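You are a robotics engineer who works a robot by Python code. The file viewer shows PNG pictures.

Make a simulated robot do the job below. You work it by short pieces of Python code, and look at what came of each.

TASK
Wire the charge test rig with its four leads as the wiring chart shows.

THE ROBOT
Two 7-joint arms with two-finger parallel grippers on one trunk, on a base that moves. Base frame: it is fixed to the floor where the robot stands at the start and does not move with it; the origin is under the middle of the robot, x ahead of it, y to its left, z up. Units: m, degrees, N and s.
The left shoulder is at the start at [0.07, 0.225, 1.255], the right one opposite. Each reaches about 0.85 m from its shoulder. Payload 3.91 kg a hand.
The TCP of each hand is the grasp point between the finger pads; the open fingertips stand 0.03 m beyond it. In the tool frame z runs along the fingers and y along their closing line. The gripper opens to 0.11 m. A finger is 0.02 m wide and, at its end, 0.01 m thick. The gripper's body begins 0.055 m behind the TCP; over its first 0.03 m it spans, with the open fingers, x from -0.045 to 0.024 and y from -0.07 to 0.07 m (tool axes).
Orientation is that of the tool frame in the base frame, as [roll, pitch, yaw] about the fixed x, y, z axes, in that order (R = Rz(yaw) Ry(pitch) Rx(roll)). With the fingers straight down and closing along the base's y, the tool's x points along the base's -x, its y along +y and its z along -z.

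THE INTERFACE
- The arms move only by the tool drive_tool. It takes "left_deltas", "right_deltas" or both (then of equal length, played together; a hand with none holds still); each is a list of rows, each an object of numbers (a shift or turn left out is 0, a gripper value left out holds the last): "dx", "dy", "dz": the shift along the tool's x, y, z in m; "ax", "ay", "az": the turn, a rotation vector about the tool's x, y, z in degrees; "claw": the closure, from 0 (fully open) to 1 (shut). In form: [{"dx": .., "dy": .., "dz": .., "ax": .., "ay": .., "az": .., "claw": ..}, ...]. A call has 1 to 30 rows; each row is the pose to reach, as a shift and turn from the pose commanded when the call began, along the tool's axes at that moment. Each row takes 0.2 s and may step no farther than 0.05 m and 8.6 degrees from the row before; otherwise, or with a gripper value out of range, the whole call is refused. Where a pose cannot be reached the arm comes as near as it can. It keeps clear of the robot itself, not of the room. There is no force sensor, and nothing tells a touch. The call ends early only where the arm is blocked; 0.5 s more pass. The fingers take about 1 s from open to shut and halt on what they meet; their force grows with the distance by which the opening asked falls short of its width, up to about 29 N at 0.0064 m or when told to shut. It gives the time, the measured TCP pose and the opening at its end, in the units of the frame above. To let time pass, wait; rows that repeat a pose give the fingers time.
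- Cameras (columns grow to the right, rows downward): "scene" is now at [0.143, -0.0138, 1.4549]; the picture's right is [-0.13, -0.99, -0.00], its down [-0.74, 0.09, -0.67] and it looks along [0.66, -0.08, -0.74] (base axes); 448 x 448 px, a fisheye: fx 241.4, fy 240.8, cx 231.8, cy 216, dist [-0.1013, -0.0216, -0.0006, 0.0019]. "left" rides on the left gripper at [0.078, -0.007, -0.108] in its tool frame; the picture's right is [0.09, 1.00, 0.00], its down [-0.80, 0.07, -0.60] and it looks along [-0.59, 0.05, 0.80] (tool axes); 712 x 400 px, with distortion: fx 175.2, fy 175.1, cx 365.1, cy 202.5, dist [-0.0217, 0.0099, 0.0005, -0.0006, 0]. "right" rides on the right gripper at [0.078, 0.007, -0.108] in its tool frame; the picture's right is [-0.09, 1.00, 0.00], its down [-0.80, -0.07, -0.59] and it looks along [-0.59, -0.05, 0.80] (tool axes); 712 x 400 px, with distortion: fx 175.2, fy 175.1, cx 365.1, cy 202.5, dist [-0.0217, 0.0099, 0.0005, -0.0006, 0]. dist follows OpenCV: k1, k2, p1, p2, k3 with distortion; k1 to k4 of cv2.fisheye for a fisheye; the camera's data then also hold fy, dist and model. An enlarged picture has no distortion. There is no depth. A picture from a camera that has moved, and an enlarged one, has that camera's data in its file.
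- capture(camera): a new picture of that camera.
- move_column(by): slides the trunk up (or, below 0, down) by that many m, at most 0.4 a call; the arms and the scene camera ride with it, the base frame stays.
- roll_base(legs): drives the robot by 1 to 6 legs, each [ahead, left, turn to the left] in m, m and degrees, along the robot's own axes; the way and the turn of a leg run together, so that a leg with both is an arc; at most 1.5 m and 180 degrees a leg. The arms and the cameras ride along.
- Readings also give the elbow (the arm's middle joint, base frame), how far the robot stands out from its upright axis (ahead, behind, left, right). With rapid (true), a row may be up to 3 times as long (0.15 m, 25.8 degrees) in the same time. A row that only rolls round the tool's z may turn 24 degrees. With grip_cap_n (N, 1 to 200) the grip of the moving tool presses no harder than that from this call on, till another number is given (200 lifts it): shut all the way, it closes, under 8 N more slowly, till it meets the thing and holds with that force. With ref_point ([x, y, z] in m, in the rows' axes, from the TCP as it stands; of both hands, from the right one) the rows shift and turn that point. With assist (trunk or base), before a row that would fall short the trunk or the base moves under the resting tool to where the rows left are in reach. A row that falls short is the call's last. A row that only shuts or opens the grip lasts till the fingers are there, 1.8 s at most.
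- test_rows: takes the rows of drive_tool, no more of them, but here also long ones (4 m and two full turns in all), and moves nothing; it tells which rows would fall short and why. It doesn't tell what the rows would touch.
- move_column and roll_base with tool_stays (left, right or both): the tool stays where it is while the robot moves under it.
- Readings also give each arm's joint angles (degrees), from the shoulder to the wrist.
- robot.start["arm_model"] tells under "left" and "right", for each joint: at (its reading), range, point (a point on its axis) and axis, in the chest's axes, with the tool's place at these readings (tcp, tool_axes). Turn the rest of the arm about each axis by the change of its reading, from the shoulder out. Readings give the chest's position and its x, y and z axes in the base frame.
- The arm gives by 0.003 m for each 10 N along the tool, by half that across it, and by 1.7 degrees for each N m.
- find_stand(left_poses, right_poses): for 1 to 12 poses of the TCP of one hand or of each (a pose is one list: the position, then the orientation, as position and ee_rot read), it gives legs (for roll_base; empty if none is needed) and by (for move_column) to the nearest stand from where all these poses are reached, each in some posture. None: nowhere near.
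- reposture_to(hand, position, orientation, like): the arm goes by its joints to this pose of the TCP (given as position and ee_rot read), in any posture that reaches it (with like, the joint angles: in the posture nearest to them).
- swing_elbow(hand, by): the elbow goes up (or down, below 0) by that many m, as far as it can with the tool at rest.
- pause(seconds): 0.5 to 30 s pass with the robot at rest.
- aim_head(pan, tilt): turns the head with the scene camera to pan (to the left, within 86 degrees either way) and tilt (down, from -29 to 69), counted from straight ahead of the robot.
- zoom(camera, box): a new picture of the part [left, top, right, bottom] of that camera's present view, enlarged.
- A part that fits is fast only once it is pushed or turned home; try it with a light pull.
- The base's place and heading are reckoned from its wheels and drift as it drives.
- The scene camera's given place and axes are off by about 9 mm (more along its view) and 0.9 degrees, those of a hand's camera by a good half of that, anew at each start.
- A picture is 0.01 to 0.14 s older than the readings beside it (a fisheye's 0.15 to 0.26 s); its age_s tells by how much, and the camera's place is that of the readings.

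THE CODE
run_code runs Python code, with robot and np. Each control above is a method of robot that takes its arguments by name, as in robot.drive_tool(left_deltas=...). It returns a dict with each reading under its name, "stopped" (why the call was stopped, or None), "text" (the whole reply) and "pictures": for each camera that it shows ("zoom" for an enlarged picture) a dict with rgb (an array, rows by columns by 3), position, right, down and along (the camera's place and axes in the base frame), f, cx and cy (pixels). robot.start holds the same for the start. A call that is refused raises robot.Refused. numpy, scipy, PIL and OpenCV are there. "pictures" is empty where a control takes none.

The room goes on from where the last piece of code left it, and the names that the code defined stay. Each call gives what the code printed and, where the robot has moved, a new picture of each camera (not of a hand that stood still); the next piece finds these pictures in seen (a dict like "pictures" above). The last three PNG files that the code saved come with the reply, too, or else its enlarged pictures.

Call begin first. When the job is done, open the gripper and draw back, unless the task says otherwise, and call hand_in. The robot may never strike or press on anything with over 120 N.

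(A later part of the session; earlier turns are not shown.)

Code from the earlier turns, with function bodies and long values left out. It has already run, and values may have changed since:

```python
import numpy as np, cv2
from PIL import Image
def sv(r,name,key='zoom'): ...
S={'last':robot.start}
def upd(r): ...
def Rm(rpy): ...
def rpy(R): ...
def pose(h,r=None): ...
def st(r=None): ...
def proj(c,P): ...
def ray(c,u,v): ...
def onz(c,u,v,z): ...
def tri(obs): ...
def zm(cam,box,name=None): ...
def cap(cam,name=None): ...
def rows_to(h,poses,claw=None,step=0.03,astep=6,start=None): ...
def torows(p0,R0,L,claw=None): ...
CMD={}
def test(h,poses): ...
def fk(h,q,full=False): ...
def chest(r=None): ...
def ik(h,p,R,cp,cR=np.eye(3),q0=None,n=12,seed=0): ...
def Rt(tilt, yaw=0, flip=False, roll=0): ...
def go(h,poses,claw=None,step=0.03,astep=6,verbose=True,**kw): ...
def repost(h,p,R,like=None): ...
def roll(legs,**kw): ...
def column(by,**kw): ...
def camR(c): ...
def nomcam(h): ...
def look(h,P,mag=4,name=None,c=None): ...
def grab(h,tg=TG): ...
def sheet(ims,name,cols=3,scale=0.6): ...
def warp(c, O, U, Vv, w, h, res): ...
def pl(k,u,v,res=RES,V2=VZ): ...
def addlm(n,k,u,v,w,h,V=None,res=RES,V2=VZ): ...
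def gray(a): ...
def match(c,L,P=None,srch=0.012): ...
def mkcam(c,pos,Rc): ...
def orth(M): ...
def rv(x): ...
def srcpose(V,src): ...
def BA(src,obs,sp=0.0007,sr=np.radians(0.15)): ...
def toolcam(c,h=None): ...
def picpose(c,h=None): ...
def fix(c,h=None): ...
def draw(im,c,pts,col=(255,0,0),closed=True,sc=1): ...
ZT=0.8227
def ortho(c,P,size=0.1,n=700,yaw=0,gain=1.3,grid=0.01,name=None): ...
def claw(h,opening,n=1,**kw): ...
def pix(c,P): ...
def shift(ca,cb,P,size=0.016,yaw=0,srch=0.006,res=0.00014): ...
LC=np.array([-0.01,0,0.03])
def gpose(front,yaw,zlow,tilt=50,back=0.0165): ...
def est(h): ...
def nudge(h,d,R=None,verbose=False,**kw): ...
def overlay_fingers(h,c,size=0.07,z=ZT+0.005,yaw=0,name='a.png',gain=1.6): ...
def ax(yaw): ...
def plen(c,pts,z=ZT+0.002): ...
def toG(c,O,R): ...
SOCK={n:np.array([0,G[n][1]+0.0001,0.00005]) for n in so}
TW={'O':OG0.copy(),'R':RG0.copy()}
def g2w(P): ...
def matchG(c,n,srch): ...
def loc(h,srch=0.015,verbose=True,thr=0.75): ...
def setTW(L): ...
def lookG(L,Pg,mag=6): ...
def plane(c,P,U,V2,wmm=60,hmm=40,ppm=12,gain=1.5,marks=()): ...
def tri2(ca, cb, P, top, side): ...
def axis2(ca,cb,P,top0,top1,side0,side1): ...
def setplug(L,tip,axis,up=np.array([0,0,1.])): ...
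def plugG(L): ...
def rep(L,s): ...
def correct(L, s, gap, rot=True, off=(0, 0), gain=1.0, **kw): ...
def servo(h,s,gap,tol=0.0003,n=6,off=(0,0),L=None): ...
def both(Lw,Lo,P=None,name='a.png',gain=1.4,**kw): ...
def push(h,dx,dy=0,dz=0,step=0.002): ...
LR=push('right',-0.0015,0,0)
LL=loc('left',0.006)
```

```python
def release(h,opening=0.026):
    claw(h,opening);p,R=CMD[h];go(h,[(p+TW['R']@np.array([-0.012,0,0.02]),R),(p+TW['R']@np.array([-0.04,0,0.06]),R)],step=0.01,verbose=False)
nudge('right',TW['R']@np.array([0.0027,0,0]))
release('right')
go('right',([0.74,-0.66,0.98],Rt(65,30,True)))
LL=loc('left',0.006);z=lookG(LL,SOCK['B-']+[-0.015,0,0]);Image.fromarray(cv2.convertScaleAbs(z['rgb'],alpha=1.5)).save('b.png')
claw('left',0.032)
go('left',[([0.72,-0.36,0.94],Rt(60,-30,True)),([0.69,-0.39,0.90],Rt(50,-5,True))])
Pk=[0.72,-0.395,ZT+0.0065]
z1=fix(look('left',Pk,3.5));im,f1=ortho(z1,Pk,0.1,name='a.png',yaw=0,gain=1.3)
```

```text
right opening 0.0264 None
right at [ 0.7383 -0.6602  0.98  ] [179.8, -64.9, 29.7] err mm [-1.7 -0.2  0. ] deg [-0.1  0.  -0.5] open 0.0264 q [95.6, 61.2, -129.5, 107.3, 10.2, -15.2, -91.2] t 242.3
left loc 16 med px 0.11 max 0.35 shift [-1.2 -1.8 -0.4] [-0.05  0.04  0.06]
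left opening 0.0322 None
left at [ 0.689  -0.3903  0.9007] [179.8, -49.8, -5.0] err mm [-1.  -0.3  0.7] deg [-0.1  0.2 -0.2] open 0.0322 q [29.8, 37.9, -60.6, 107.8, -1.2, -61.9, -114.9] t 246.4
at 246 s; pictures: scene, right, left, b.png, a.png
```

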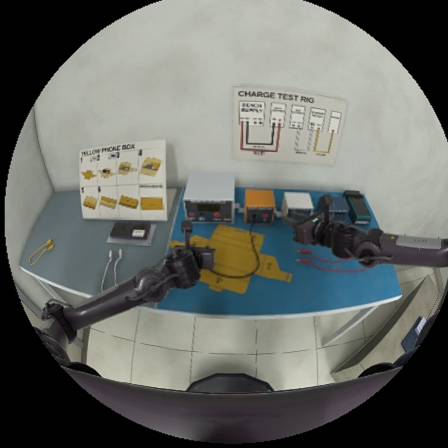

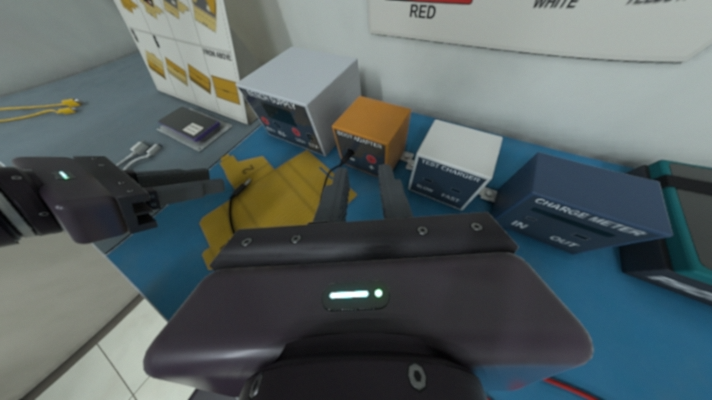

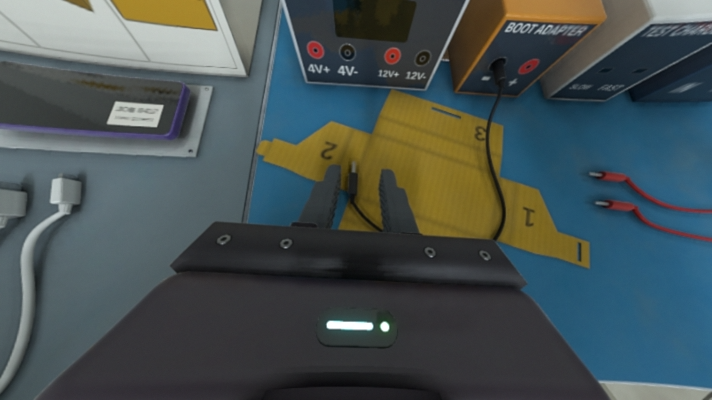

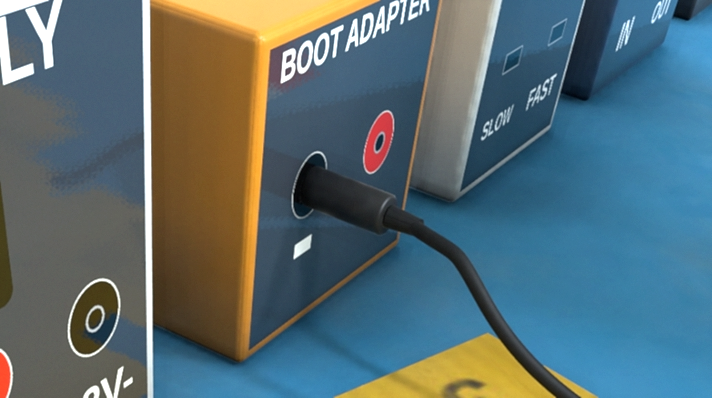

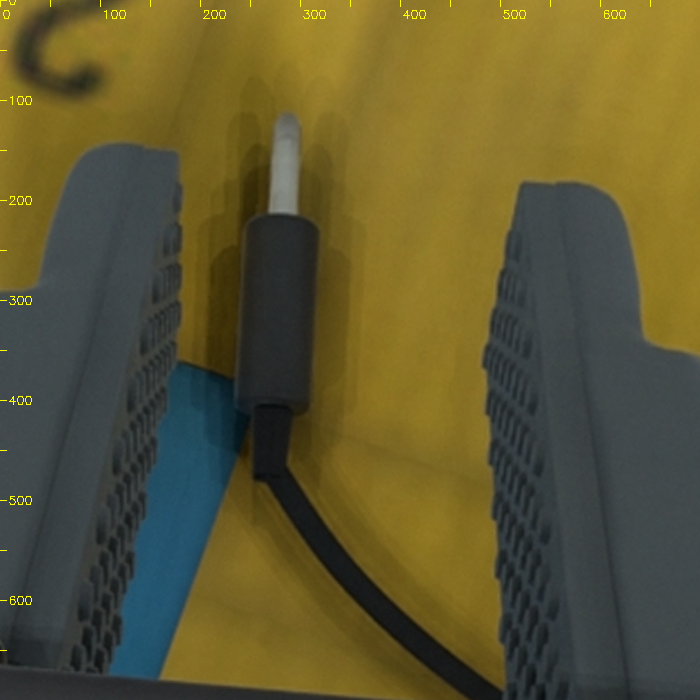

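```python
def moveG(L,pn,Rn,**kw):
    h=L['h'];p,R=CMD.get(h) or pose(h);dR=TW['R']@Rn@L['tR'].T@TW['R'].T
    go(h,(p+TW['R']@(np.array(pn)-L['tp']),orth(dR@R)),verbose=False,**kw);upd(robot.pause(seconds=0.5));return loc(h,0.008,False)
def overG(L,zax,yaw,name='a.png',gain=1.4,back=0.0165,size=0.07):
    Lc=L['tp']+L['tR']@LC;P=Lc+0.008*ax(yaw);P[2]=zax
    im,f=ortho(lookG(L,P,5),P,size,yaw=yaw,gain=gain);n=700
    v=int(round(349.5+0.008/size*n));cv2.line(im,(350,0),(350,n),(255,0,0));cv2.line(im,(0,v),(n,v),(255,0,0));v2=v-int(back/size*n);cv2.line(im,(230,v2),(470,v2),(0,255,0))
    Image.fromarray(im).save(name);print('low corner',(Lc*1000).round(1),'n',L['n'],'rpy',rpy(L['tR']).round(1));return f
LL=loc('left',0.008);setTW(LL)
PkG=TW['R'].T@(f1(282,226)-TW['O']);PkG[2]=-0.0385
im,f=ortho(lookG(LL,PkG,5),PkG,0.07,name='b.png')
pg,Rg=gpose(PkG,-2.7+2.2,-0.0425)
LL=moveG(LL,pg+[0,0,0.012],Rg,step=0.01)
f=overG(LL,-0.0385,-0.5)
```

```text
left loc 17 med px 0.04 max 0.29 shift [-0.4 -1.3 -1.6] [ 0.   -0.2   0.34]
rig at [ 0.8707 -0.345   0.8684] yaw -2.0
low corner [-147.   -44.4  -29.7] n 10 rpy [-180.   -49.8   -0.6]
at 248 s; pictures: scene, left, b.png, a.png
```

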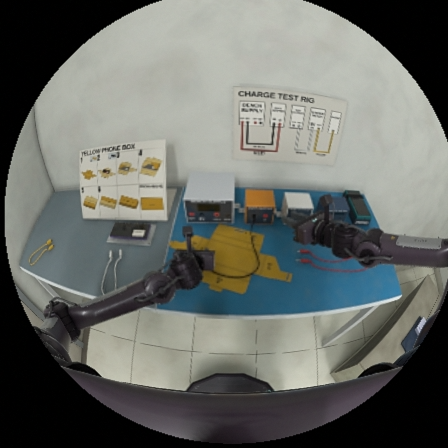

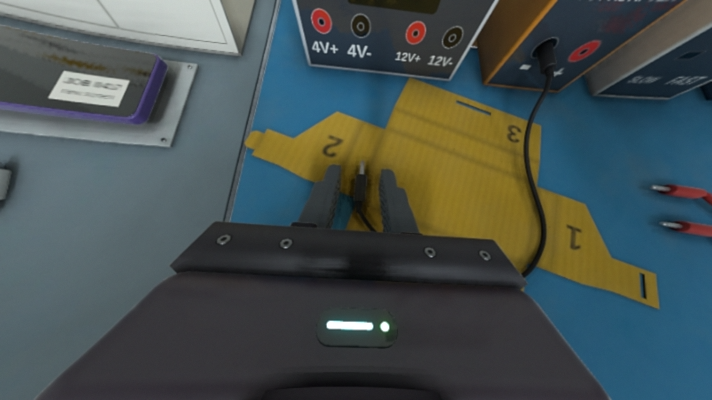

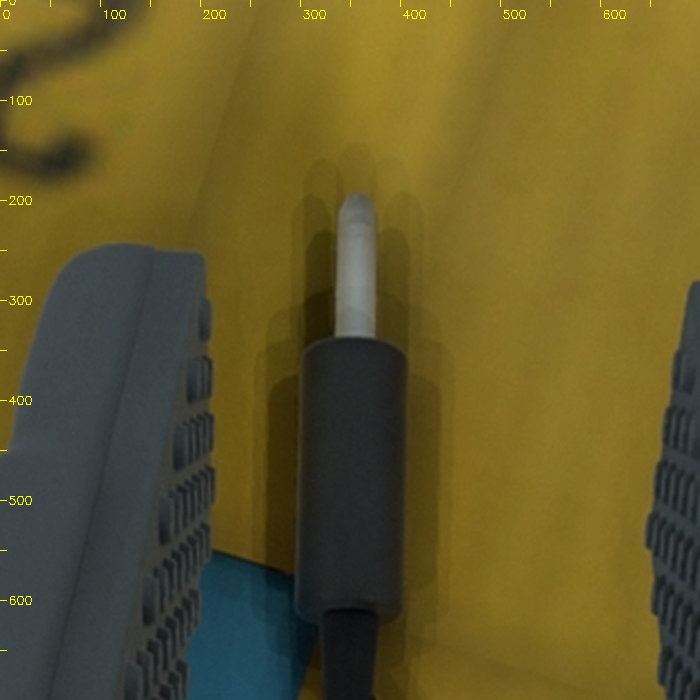

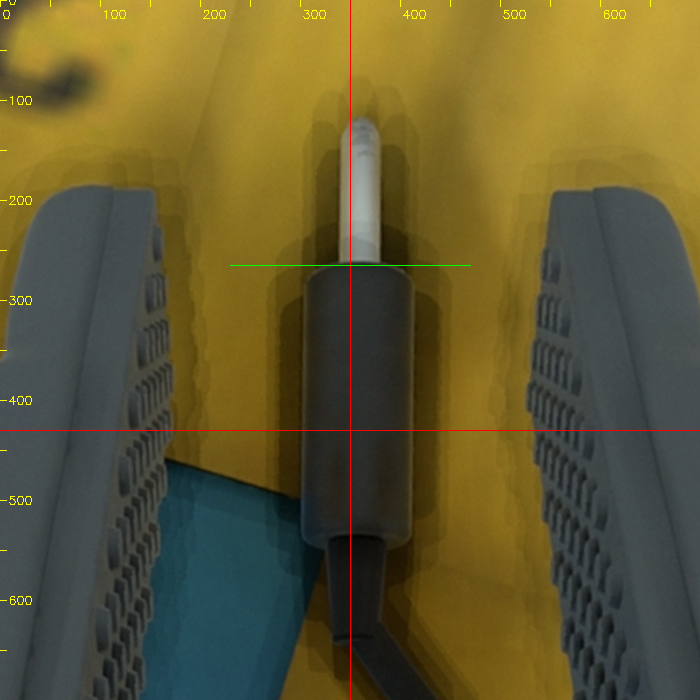

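```python
def low(L): return L['tp']+L['tR']@LC
def descend(L,d,zlow):
    tgt=low(L)+np.array([d[0],d[1],0]);tgt[2]=zlow;R=L['tR']
    L=moveG(L,tgt+[0,0,0.002]-R@LC,R,step=0.005);print((low(L)-tgt).round(4))
    L=moveG(L,tgt-R@LC,R,step=0.005);print((low(L)-tgt).round(4))
    if low(L)[2]-zlow>0.0007: L=moveG(L,tgt-R@LC,R,step=0.005);print((low(L)-tgt).round(4))
    return L
LL=descend(LL,(-0.002,-0.0007),-0.0425)
claw('left',0)
nudge('left',[0,0,0.03],step=0.008)
p,R=CMD['left']
go('left',(g2w(SOCK['4V-']+[-0.085,0,0.03]),TW['R']@Rt(50,0,True)),step=0.012)
claw('right',0.02)
test('right',(g2w([-0.10,-0.20,0.06]),TW['R']@Rt(76,62,True)))
go('right',(g2w([-0.10,-0.20,0.06]),TW['R']@Rt(76,62,True)))
LL=loc('left',0.008);LR=loc('right',0.008)
tipT=LC+Rt(50,0,True).T@np.array([0.0165+0.015,0,0.0045])
def guess(L): return L['tp']+L['tR']@tipT
zr,zl,Pc=both(LL,LR,guess(LL))
```

```text
[-0.0004 -0.      0.0024]
[-0.0009 -0.0003  0.0001]
left opening 0.0096 None
left at [ 0.7853 -0.3793  0.8981] [-179.9, -50.1, -2.0] err mm [ 0.8 -1.5 -0.3] deg [ 0.1 -0.1  0.1] open 0.0096 q [36.2, 27.7, -54.4, 87.8, -7.9, -55.8, -115.7] t 255.3
right opening 0.0205 None
every row is in reach
right at [ 0.7611 -0.5399  0.9276] [-179.9, -76.2, 59.7] err mm [-2.7  1.5 -0.8] deg [ 0.2 -0.1 -0.2] open 0.0205 q [76.6, 39.1, -121.8, 77.4, 26.2, 18.1, -97.1] t 258.5
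left loc 14 med px 0.07 max 0.64 shift [ 0.7  0.4 -0. ] [-0.03 -0.01 -0.2 ]
right loc 9 med px 0.13 max 0.18 shift [ 2.  -0.9 -0.2] [ 0.09 -0.13 -0.25]
at 259 s; pictures: scene, right, left, a.png
```

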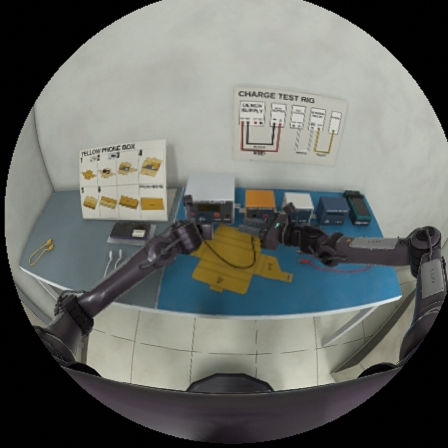

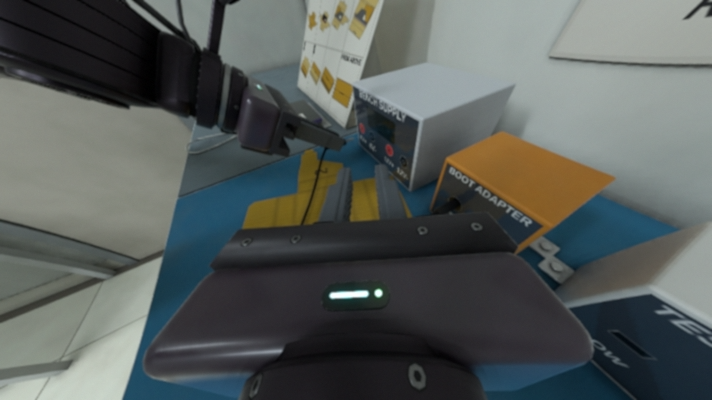

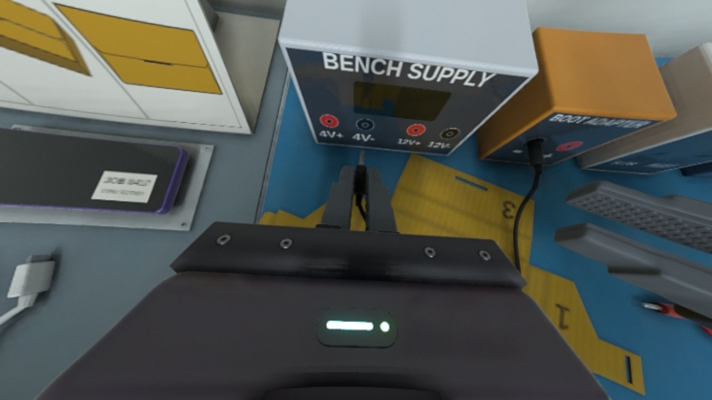

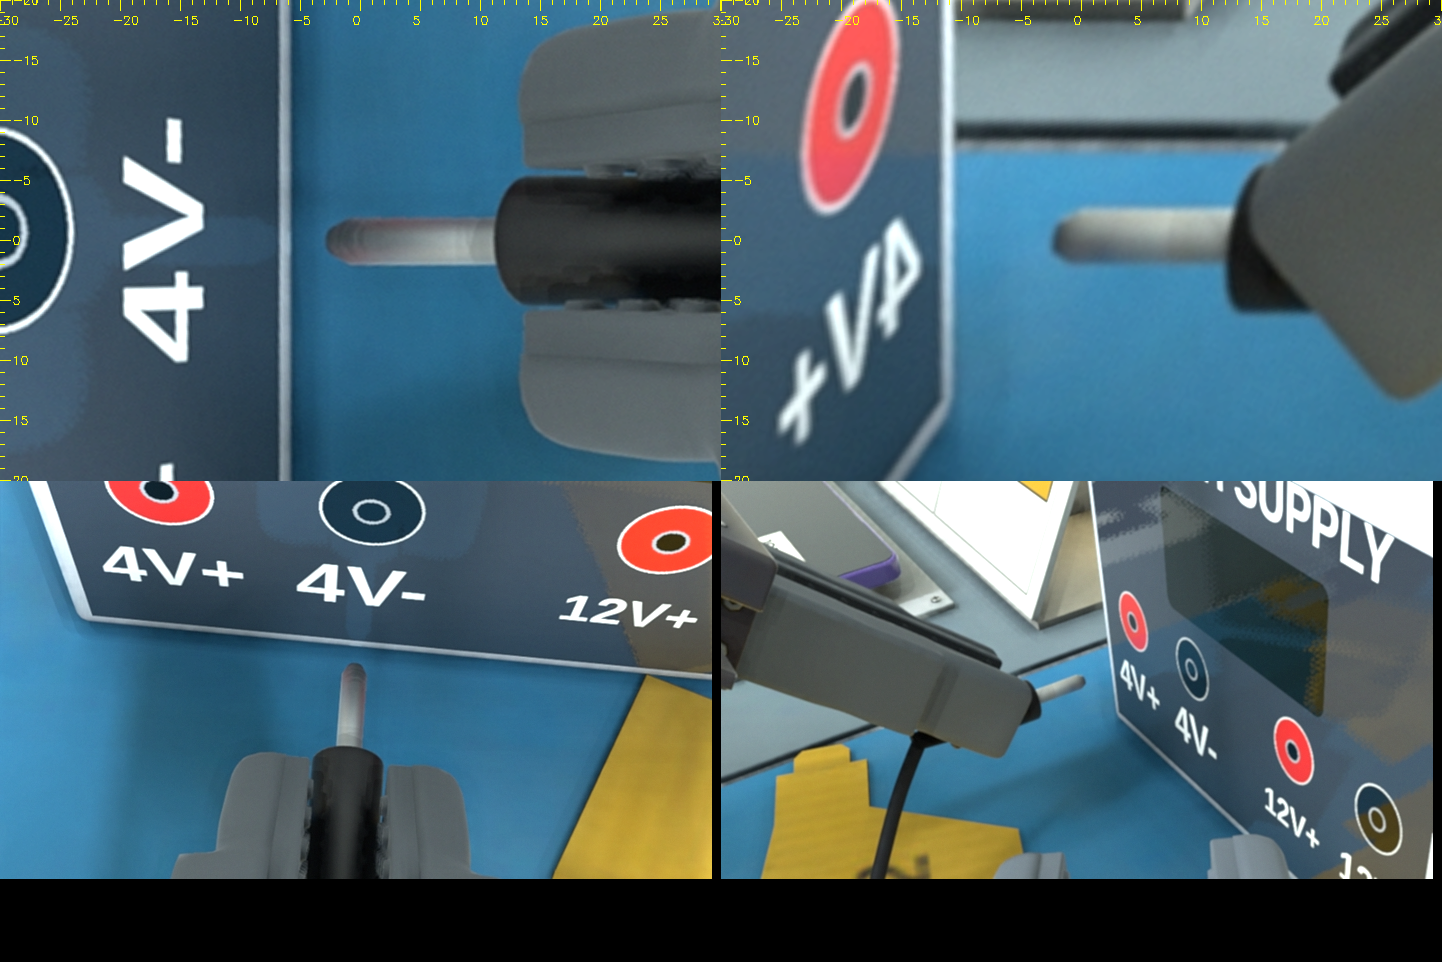

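```python
ctr,e_=tri2(zr,zl,Pc,(-0.8,0.1),(-0.3,-0.35));d=axis2(zr,zl,Pc,(-0.8,0.1),(11,0.1),(-0.3,-0.35),(12,-0.45));print(ctr,e_,d)
setplug(LL,ctr+0.002*d,d)
LL=servo('left','4V-',0.012,n=1,L=LL)
LL=servo('left','4V-',0.003,tol=0.0004,L=LL)
LR=loc('right',0.006);zr,zl,Pc=both(LL,LR,SOCK['4V-'])
```

```text
[-0.03578142 -0.03483514  0.00836899] [0.0001, 0.0001] [ 9.99967549e-01 -1.23693201e-04 -8.05514509e-03]
tip [-0.0338 -0.0348  0.0084] plug rpy [ 0.    0.46 -0.01] in tool [ 0.0155 -0.0001  0.0529]
   tip-socket mm [-33.78   0.98   8.3 ] rpy [-0.    0.46 -0.01]
   tip-socket mm [-12.49  -0.13   0.55] rpy [ 0.02  0.03 -0.03]
   tip-socket mm [-12.49  -0.13   0.55] rpy [ 0.02  0.03 -0.03]
   tip-socket mm [-2.56 -0.59 -1.14] rpy [ 0.02  0.04 -0.01]
   tip-socket mm [-2.53 -0.03 -0.01] rpy [ 0.02  0.03 -0.  ]
right loc 8 med px 0.09 max 0.24 shift [0.4 0.2 0.7] [ 0.12  0.01 -0.15]
at 262 s; pictures: scene, left, a.png
```

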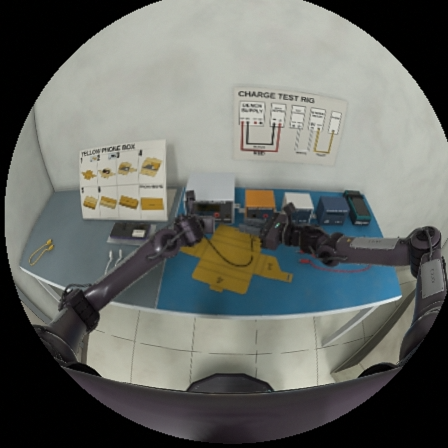

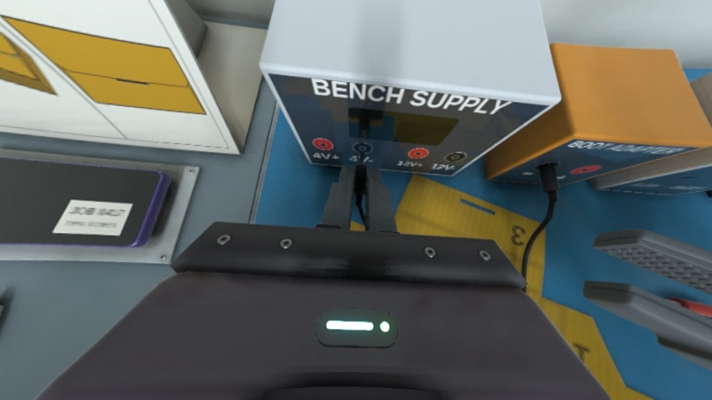

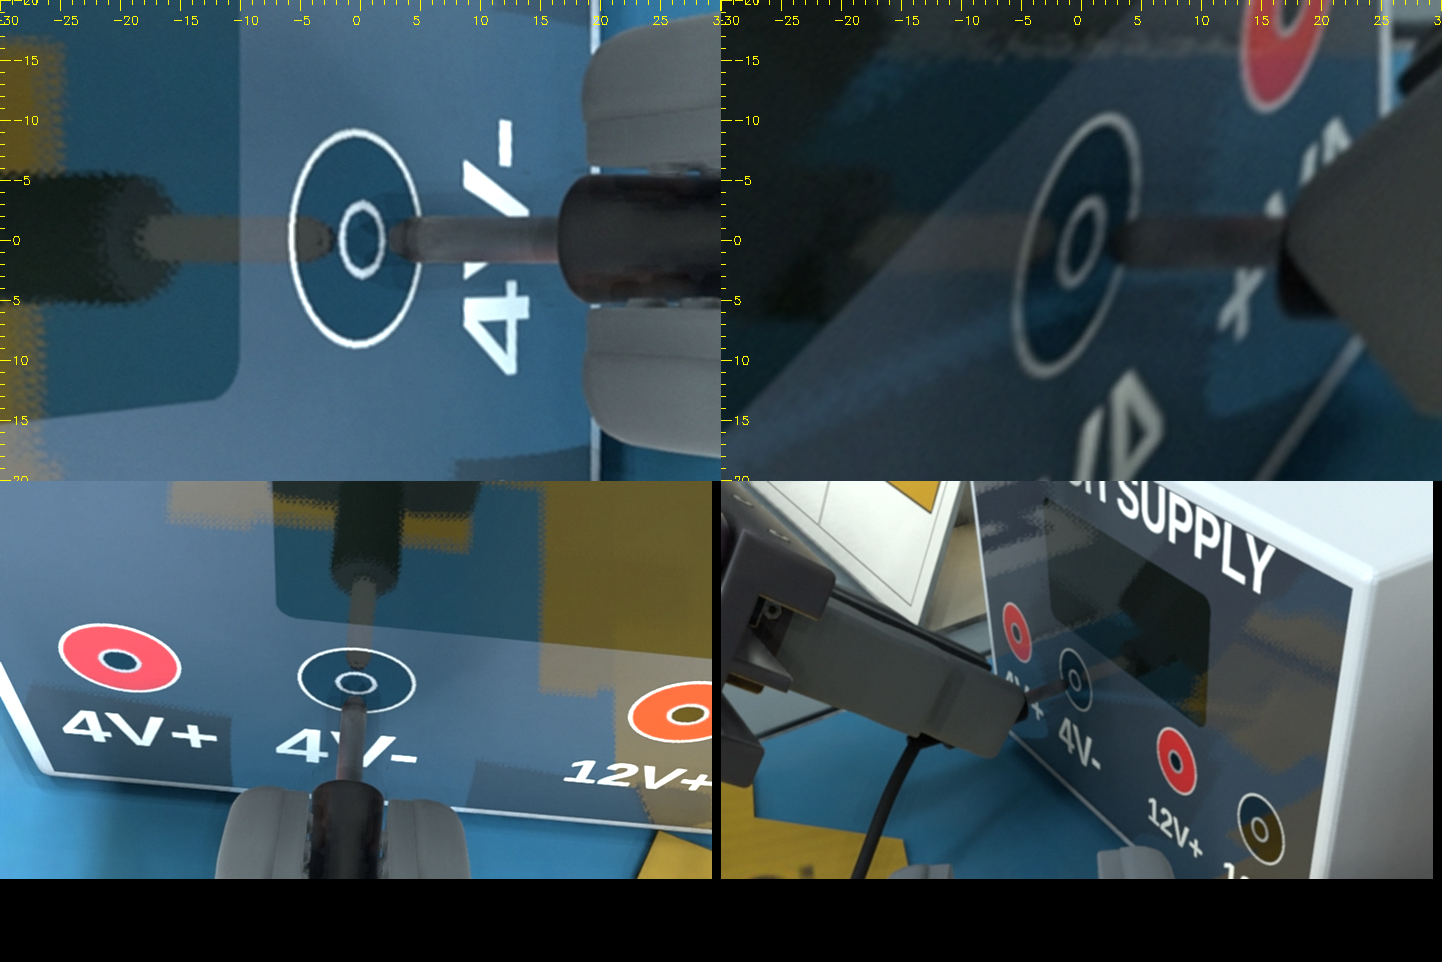

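```python
def insert(L,s,depth,maxlag=0.009,stepx=0.004,first=0.0055):
    h=L['h'];e=rep(L,s);cmdx=e[0];tot=np.zeros(2)
    for i in range(12):
        dx=first if i==0 else stepx
        lat=np.clip(-0.6*e[1:],-0.0006,0.0006);lat=np.clip(tot+lat,-0.002,0.002)-tot;tot+=lat
        L=push(h,dx,*lat);cmdx+=dx;e=rep(L,s);lag=cmdx-e[0];print('      lag mm',round(lag*1000,1),'n',L['n'])
        if e[0]>=depth and lag>0.003: break
        if lag>maxlag or (e[0]<0.0015 and lag>0.0035): print('resists');break
    return L,lag
LL,lag=insert(LL,'4V-',0.0148)
LR=loc('right',0.006);zr,zl,Pc=both(LL,LR,SOCK['4V-'],gain=2)
```

```text
tip-socket mm [-2.53 -0.03 -0.01] rpy [ 0.02  0.03 -0.  ]
   tip-socket mm [1.92 0.29 0.51] rpy [-0.01  0.08 -0.08]
      lag mm 1.0 n 10
   tip-socket mm [ 4.62 -0.03 -0.01] rpy [ 0.02  0.19 -0.13]
      lag mm 2.3 n 10
   tip-socket mm [ 8.7  -0.02 -0.04] rpy [ 0.01  0.17 -0.1 ]
      lag mm 2.3 n 10
   tip-socket mm [10.84 -0.03 -0.06] rpy [ 0.08  0.35 -0.13]
      lag mm 4.1 n 9
   tip-socket mm [15.16 -0.03 -0.06] rpy [ 0.09  0.38 -0.12]
      lag mm 3.8 n 9
right loc 6 med px 0.05 max 0.11 shift [ 1.8 -1.4 -1.2] [-0.   -0.06 -0.25]
at 269 s; pictures: scene, left, a.png
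```

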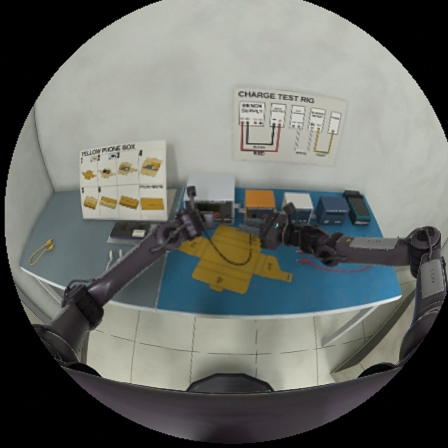

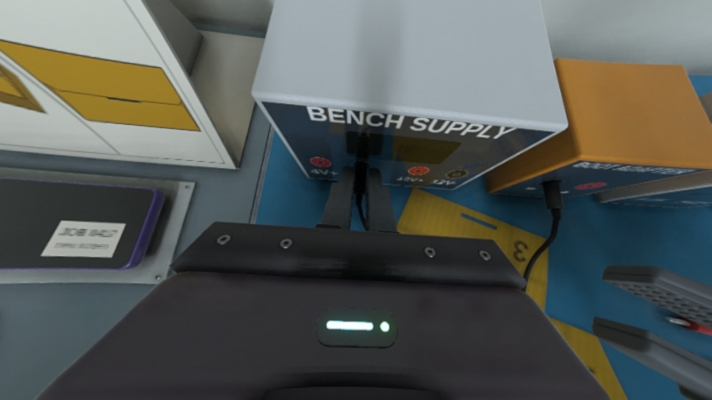

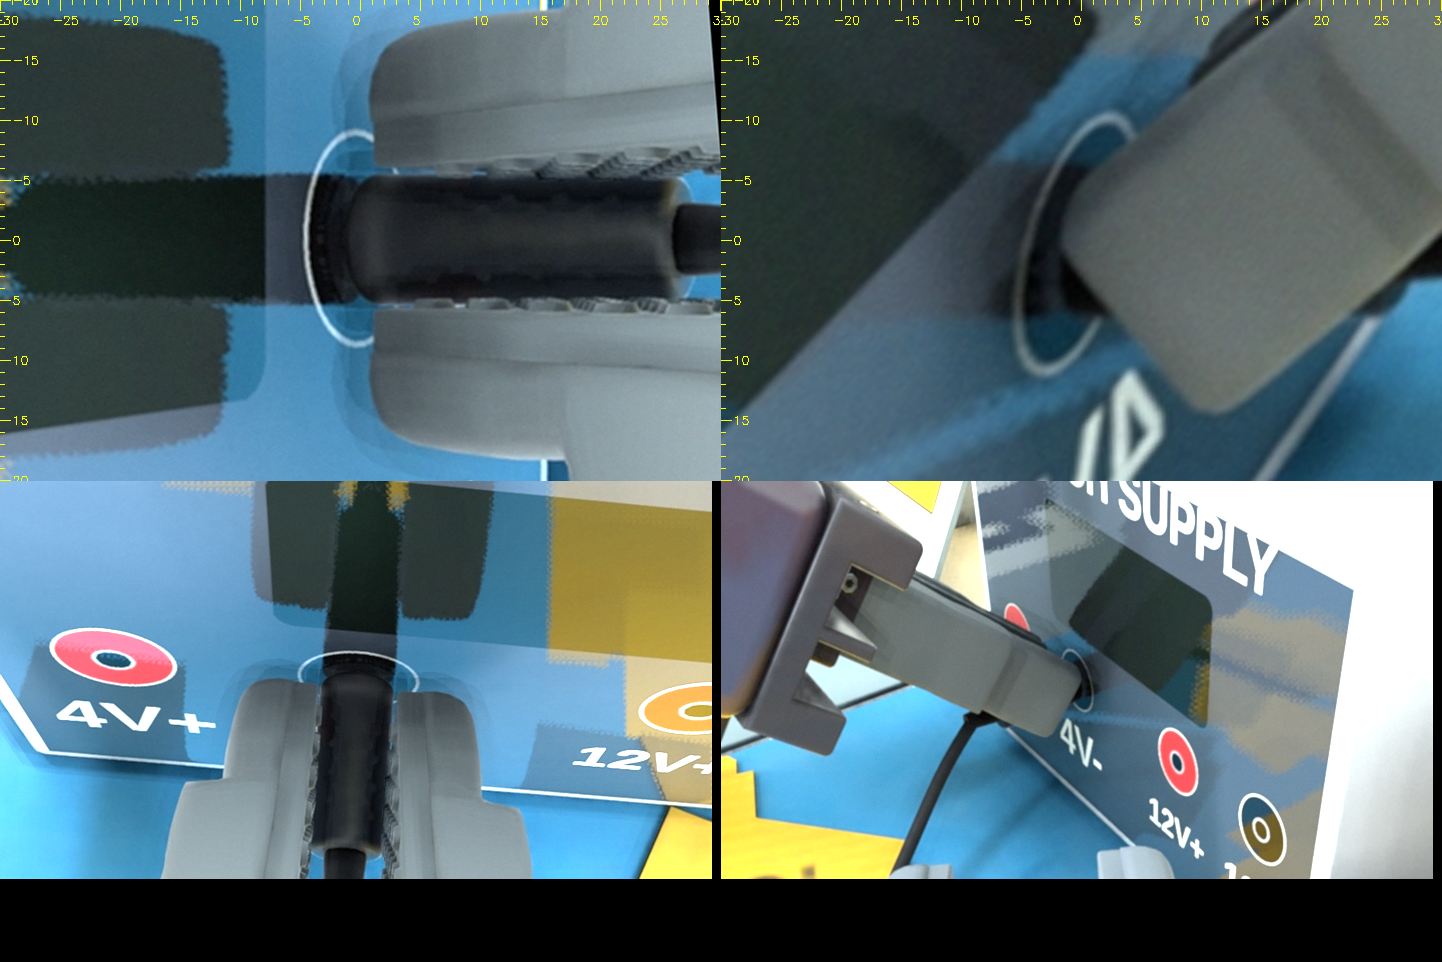

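```python
def finish(L,s,lag,extra=0.003,pull=0.0025):
    h=L['h'];x0=rep(L,s)[0]
    L=push(h,extra);x1=rep(L,s)[0];lag+=extra-(x1-x0);print('  pressed: moved',round((x1-x0)*1000,2),'lag',round(lag*1000,1))
    L=push(h,-lag-pull);x2=rep(L,s)[0];print('  pulled: moved',round((x2-x1)*1000,2))
    L=push(h,pull);rep(L,s);return L,x2-x1
LL,dx=finish(LL,'4V-',lag)
```

```text
tip-socket mm [15.16 -0.03 -0.06] rpy [ 0.09  0.38 -0.12]
   tip-socket mm [16.21 -0.06 -0.1 ] rpy [ 0.08  0.47 -0.23]
  pressed: moved 1.04 lag 5.8
   tip-socket mm [ 1.619e+01 -1.000e-02 -2.000e-02] rpy [-0.1  -0.15 -0.1 ]
  pulled: moved -0.01
   tip-socket mm [ 1.617e+01  1.000e-02 -0.000e+00] rpy [-0.04  0.01 -0.13]
at 273 s; pictures: scene, 569_zoom.png, 572_zoom.png, 573_zoom.png
```

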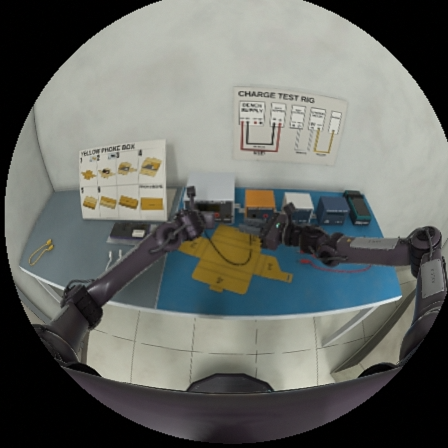

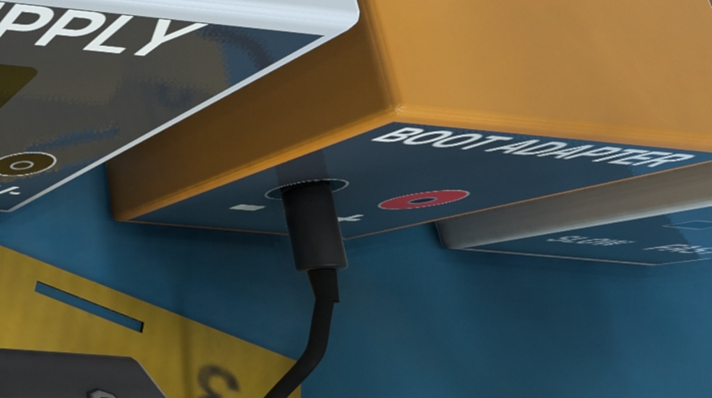

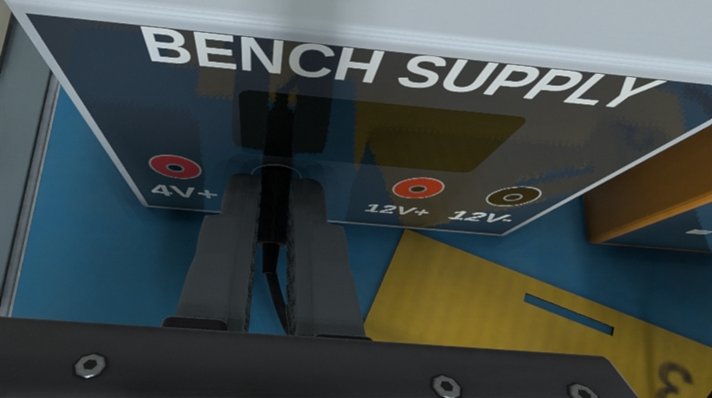

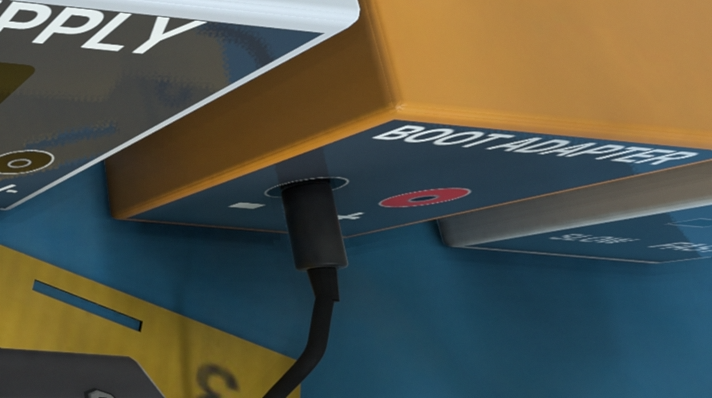

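```python
release('left')
go('left',([0.68,-0.30,1.0],Rt(65,-30,True)))
go('right',([0.70,-0.70,0.97],Rt(55,60,True)))
st()
q0=np.array(S['last']['right_joint angles'])
for bx,by in [(0.137,-0.476),(0.2,-0.476),(0.2,-0.56),(0.2,-0.66)]:
    print(bx,by)
    for p,R in [([0.69,-0.70,0.85],Rt(50,90,True)),([0.83,-0.60,0.89],Rt(50,0,True)),([0.84,-0.343,0.89],Rt(50,0,True))]:
        print('   ',ik('right',p,R,np.array([bx,by,1.26]),q0=q0,n=1)[0])
LR=loc('right',0.008);setTW(LR)
PkG=TW['R'].T@(np.array([0.71,-0.68,0.828])-TW['O']);PkG[2]=-0.0398
im,f1=ortho(lookG(LR,PkG,3),PkG,0.14,yaw=90,name='a.png')
```

```text
left opening 0.0258 None
left at [ 0.6787 -0.2993  1.0009] [179.2, -65.2, -29.4] err mm [-1.3  0.7  0.9] deg [-0.4 -0.  -0.1] open 0.0258 q [13.3, 64.0, -32.6, 120.4, -15.8, -20.7, -114.9] t 278.0
right at [ 0.7006 -0.6971  0.9697] [-179.8, -54.9, 59.8] err mm [ 0.6  2.9 -0.3] deg [-0.   0.1 -0. ] open 0.0205 q [97.7, 66.6, -124.4, 97.3, -11.6, 24.1, -108.8] t 279.8
left [0.68, -0.2999, 1.0012] [179.4, -65.0, -29.3] 0.0258 [13.1, 63.7, -32.5, 120.1, -15.7, -20.7, -115.2]
right [0.7006, -0.6971, 0.9697] [-179.8, -54.9, 59.8] 0.0205 [97.7, 66.6, -124.4, 97.3, -11.6, 24.1, -108.8]
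base [0.1368, -0.4763, -0.0] chest [0.1386, -0.475, 1.2541] t 279.8 stopped None
0.137 -0.476
    (np.float64(0.0), np.float64(29.7), array([  77.,   44., -117.,   60.,  -25.,   53., -142.]))
    (np.float64(0.0), np.float64(52.2), array([ 68.,  29., -94.,  73., -22., -40., -72.]))
    (np.float64(0.0), np.float64(0.9), array([  60.,  -22.,  -73.,   20.,   -5.,  -44., -102.]))
0.2 -0.476
    (np.float64(0.0), np.float64(23.9), array([  74.,   56., -110.,   77.,  -31.,   43., -148.]))
    (np.float64(0.0), np.float64(36.4), array([  78.,   34., -111.,   89.,  -23.,  -46.,  -55.]))
    (np.float64(0.0), np.float64(15.4), array([ 57.,  -8., -82.,  52., -12., -59., -87.]))
0.2 -0.56
    (np.float64(0.0), np.float64(31.7), array([  72.,   50., -108.,   83.,  -28.,   34., -140.]))
    (np.float64(0.0), np.float64(45.3), array([  72.,   22., -101.,   82.,  -29.,  -52.,  -56.]))
    (np.float64(1.63), np.float64(0.0), array([ 57., -23., -81.,  33.,  -5., -54., -94.]))
0.2 -0.66
    (np.float64(0.0), np.float64(38.9), array([  70.,   40., -105.,   84.,  -26.,   25., -133.]))
    (np.float64(0.0), np.float64(30.9), array([ 57.,   8., -83.,  69., -17., -61., -82.]))
    (np.float64(8.33), np.float64(0.0), array([ 57., -23., -84.,  38.,  -5., -48., -90.]))
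right loc 15 med px 0.08 max 0.33 shift [-0.4 -2.3 -0.5] [ 0.14 -0.09  0.14]
rig at [ 0.8708 -0.3433  0.8685] yaw -1.88
at 280 s; pictures: scene, right, left, a.png
```

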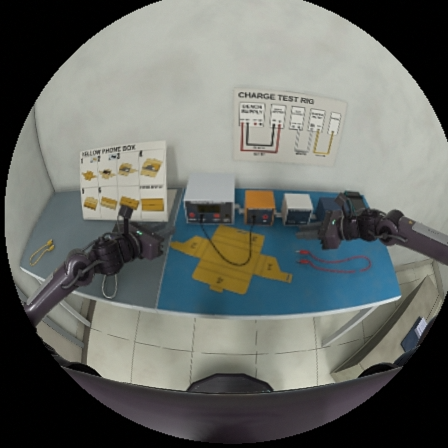

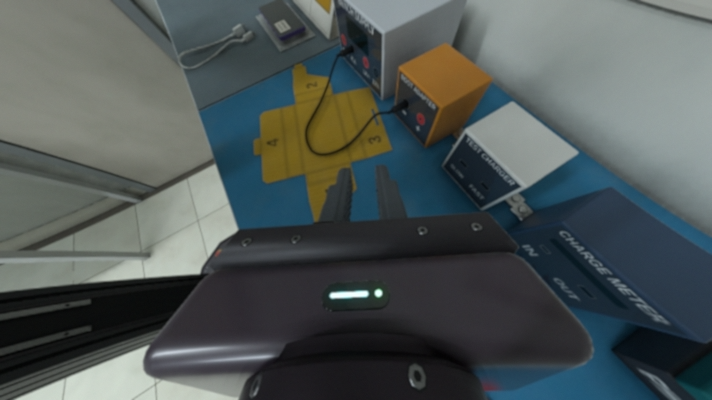

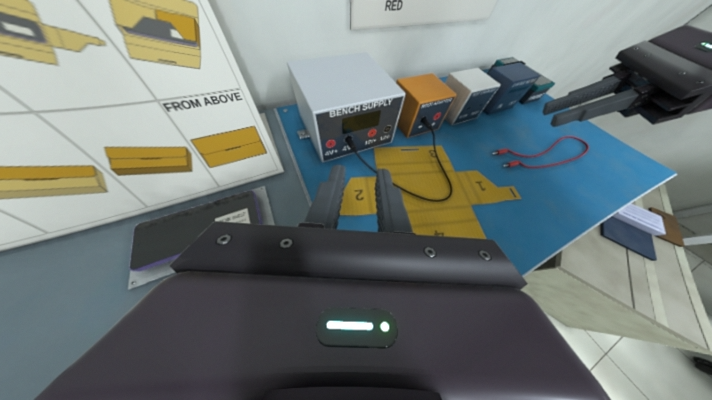

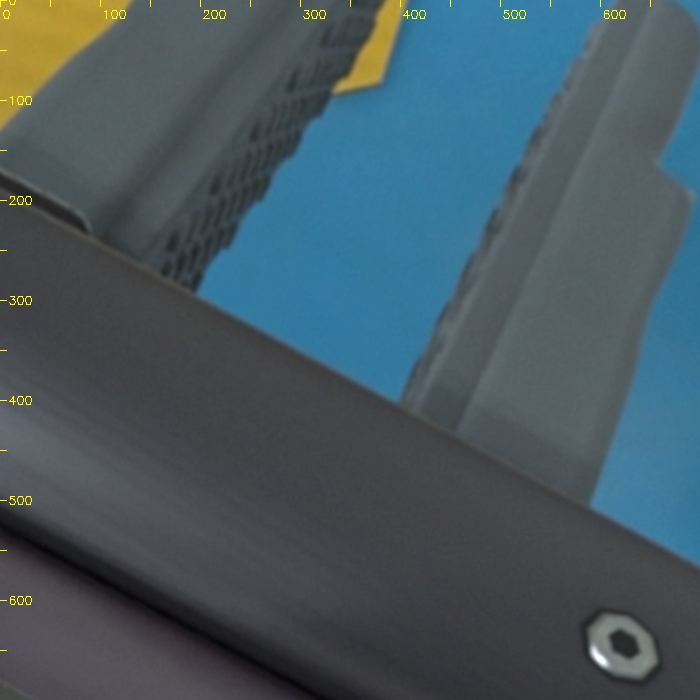

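```python
r=roll([[0.06,0,0]])
claw('right',0.032)
go('right',[([0.72,-0.76,0.95],Rt(50,85,True)),([0.715,-0.75,0.89],Rt(50,88,True))])
LR=loc('right',0.012);setTW(LR)
PkG=TW['R'].T@(np.array([0.71,-0.69,0.828])-TW['O']);PkG[2]=-0.0398
im,f1=ortho(lookG(LR,PkG,3),PkG,0.10,yaw=90,name='a.png')
```

```text
left [0.7425, -0.3005, 1.0004] [179.4, -65.0, -29.3] 0.0258 [13.0, 63.8, -32.4, 120.3, -15.7, -20.7, -115.1]
right [0.7621, -0.6952, 0.9701] [-179.8, -54.9, 59.8] 0.0205 [97.8, 66.8, -124.4, 97.6, -11.7, 24.0, -108.8]
base [0.1997, -0.4725, 0.0] chest [0.2022, -0.4755, 1.2534] t 281.4 stopped None
right opening 0.0326 None
right at [ 0.716  -0.7478  0.8899] [179.9, -50.0, 88.1] err mm [ 1.   2.2 -0.1] deg [-0.  -0.1  0. ] open 0.0326 q [91.8, 57.9, -128.5, 77.6, -23.4, 51.6, -139.4] t 284.7
right loc 9 med px 0.07 max 0.15 shift [2.7 2.4 0.8] [ 0.01 -0.08 -0.42]
rig at [ 0.871  -0.3451  0.8674] yaw -2.28
at 285 s; pictures: scene, right, left, a.png
```

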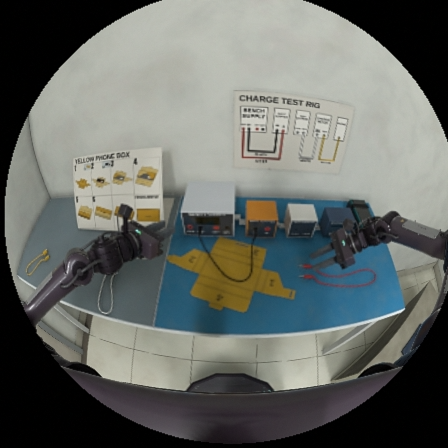

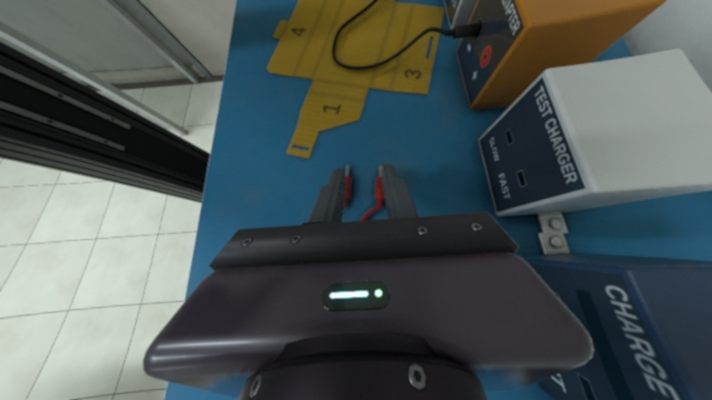

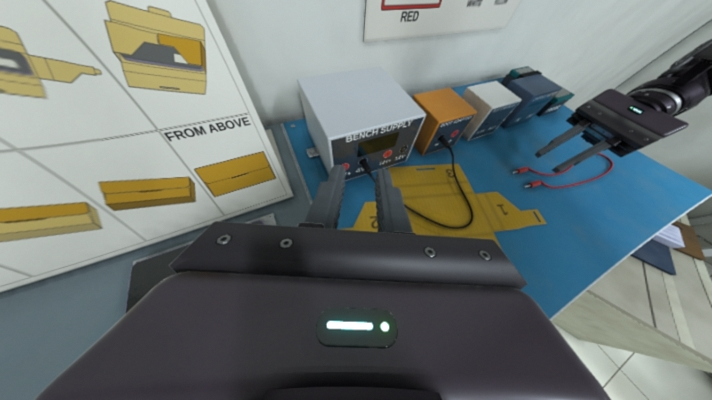

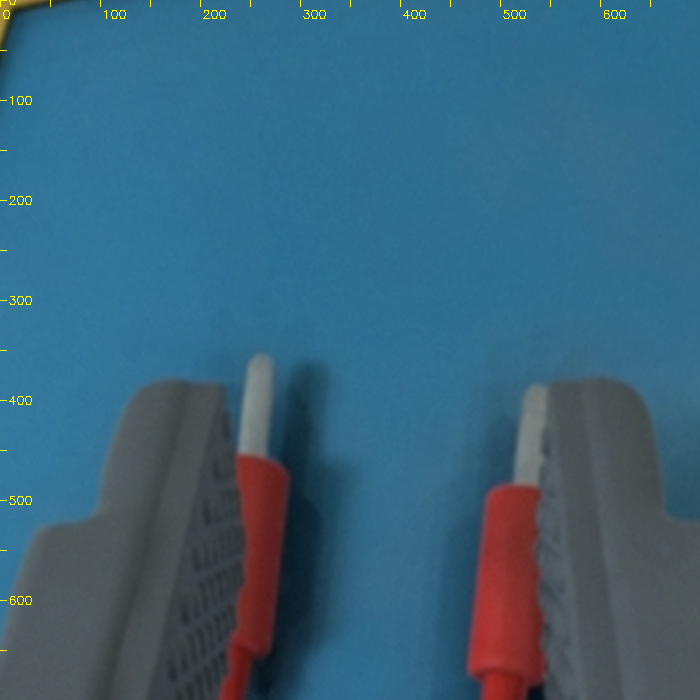

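```python
RA=f1(252,468);RB=f1(524,497)
pg,Rg=gpose(RB,83.8,-0.0438,back=0.0172)
LR=moveG(LR,pg+[0,0,0.013],Rg,step=0.01)
f=overG(LR,-0.0398,83.8)
```

```text
low corner [-125.5 -391.6  -30.2] n 10 rpy [-179.6  -50.    83.6]
at 286 s; pictures: scene, right, a.png
```

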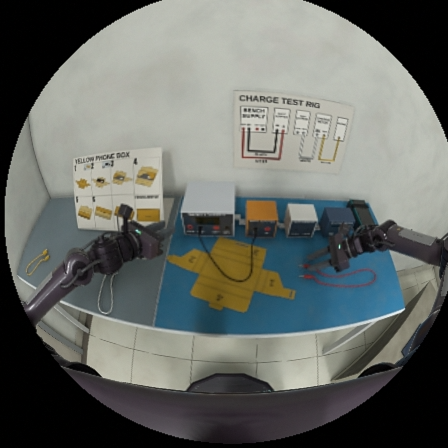

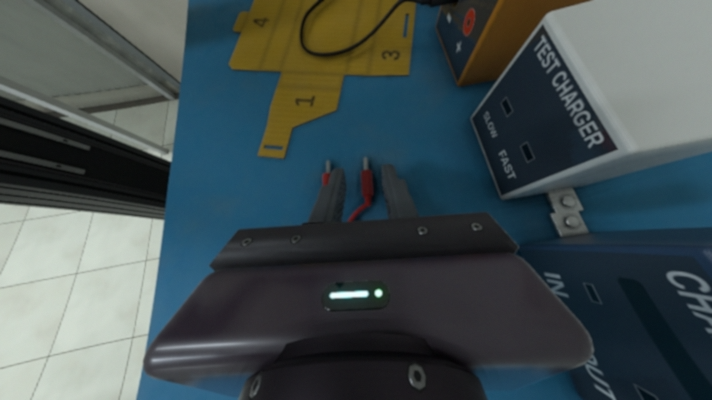

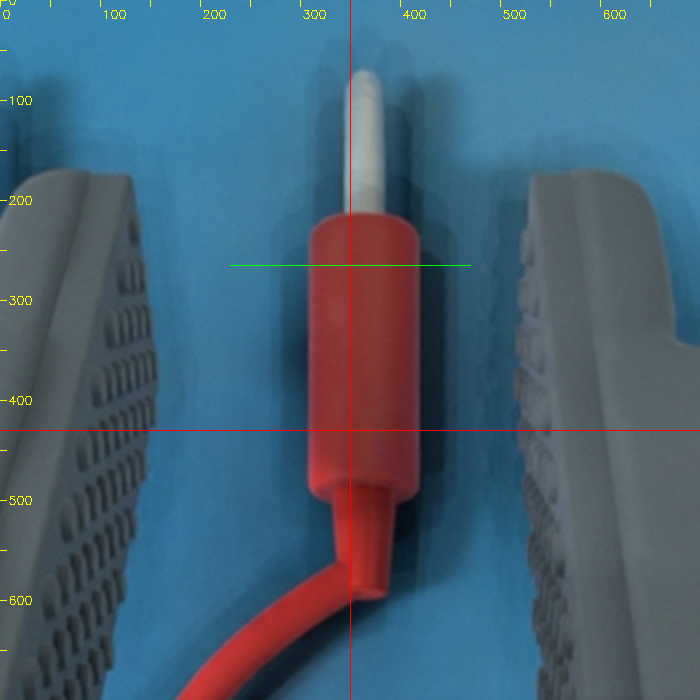

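```python
def fr(yaw,f,rt): return f*ax(yaw)+rt*ax(yaw-90)
LR=descend(LR,fr(83.8,0.003,0.002),-0.0438)
claw('right',0)
nudge('right',[0,0,0.035],step=0.008)
go('right',[(g2w([-0.115,-0.36,0.04]),TW['R']@Rt(50,45,True)),(g2w(SOCK['B+']+[-0.085,0,0.03]),TW['R']@Rt(50,0,True))],step=0.012,astep=4)
claw('left',0.02)
go('left',(g2w([-0.11,-0.07,0.06]),TW['R']@Rt(76,-60,True)))
LL=loc('left',0.008);LR=loc('right',0.008)
zr,zl,Pc=both(LR,LL,guess(LR))
```

```text
[-0.0002  0.0007  0.0024]
[-0.0003 -0.0005 -0.0003]
right opening 0.0098 None
right at [ 0.7742 -0.5981  0.8977] [179.8, -49.8, -2.2] err mm [-1.6  0.4  0.3] deg [-0.1  0.2 -0.1] open 0.0098 q [70.0, 42.0, -98.8, 103.5, -27.7, -58.3, -58.2] t 296.1
left opening 0.0196 None
left at [ 0.7604 -0.4105  0.9261] [-179.8, -76.0, -62.8] err mm [ 2.1  0.2 -1.3] deg [ 0.  -0.  -0.3] open 0.0196 q [27.7, 43.5, -47.1, 90.8, -25.4, 15.9, -139.8] t 300.3
left loc 12 med px 0.09 max 0.24 shift [-0.5  0.9  0. ] [0.03 0.16 0.08]
right loc 20 med px 0.08 max 0.2 shift [-1.9  0.  -0.2] [-0.04 -0.06  0.15]
at 300 s; pictures: scene, right, left, a.png
```

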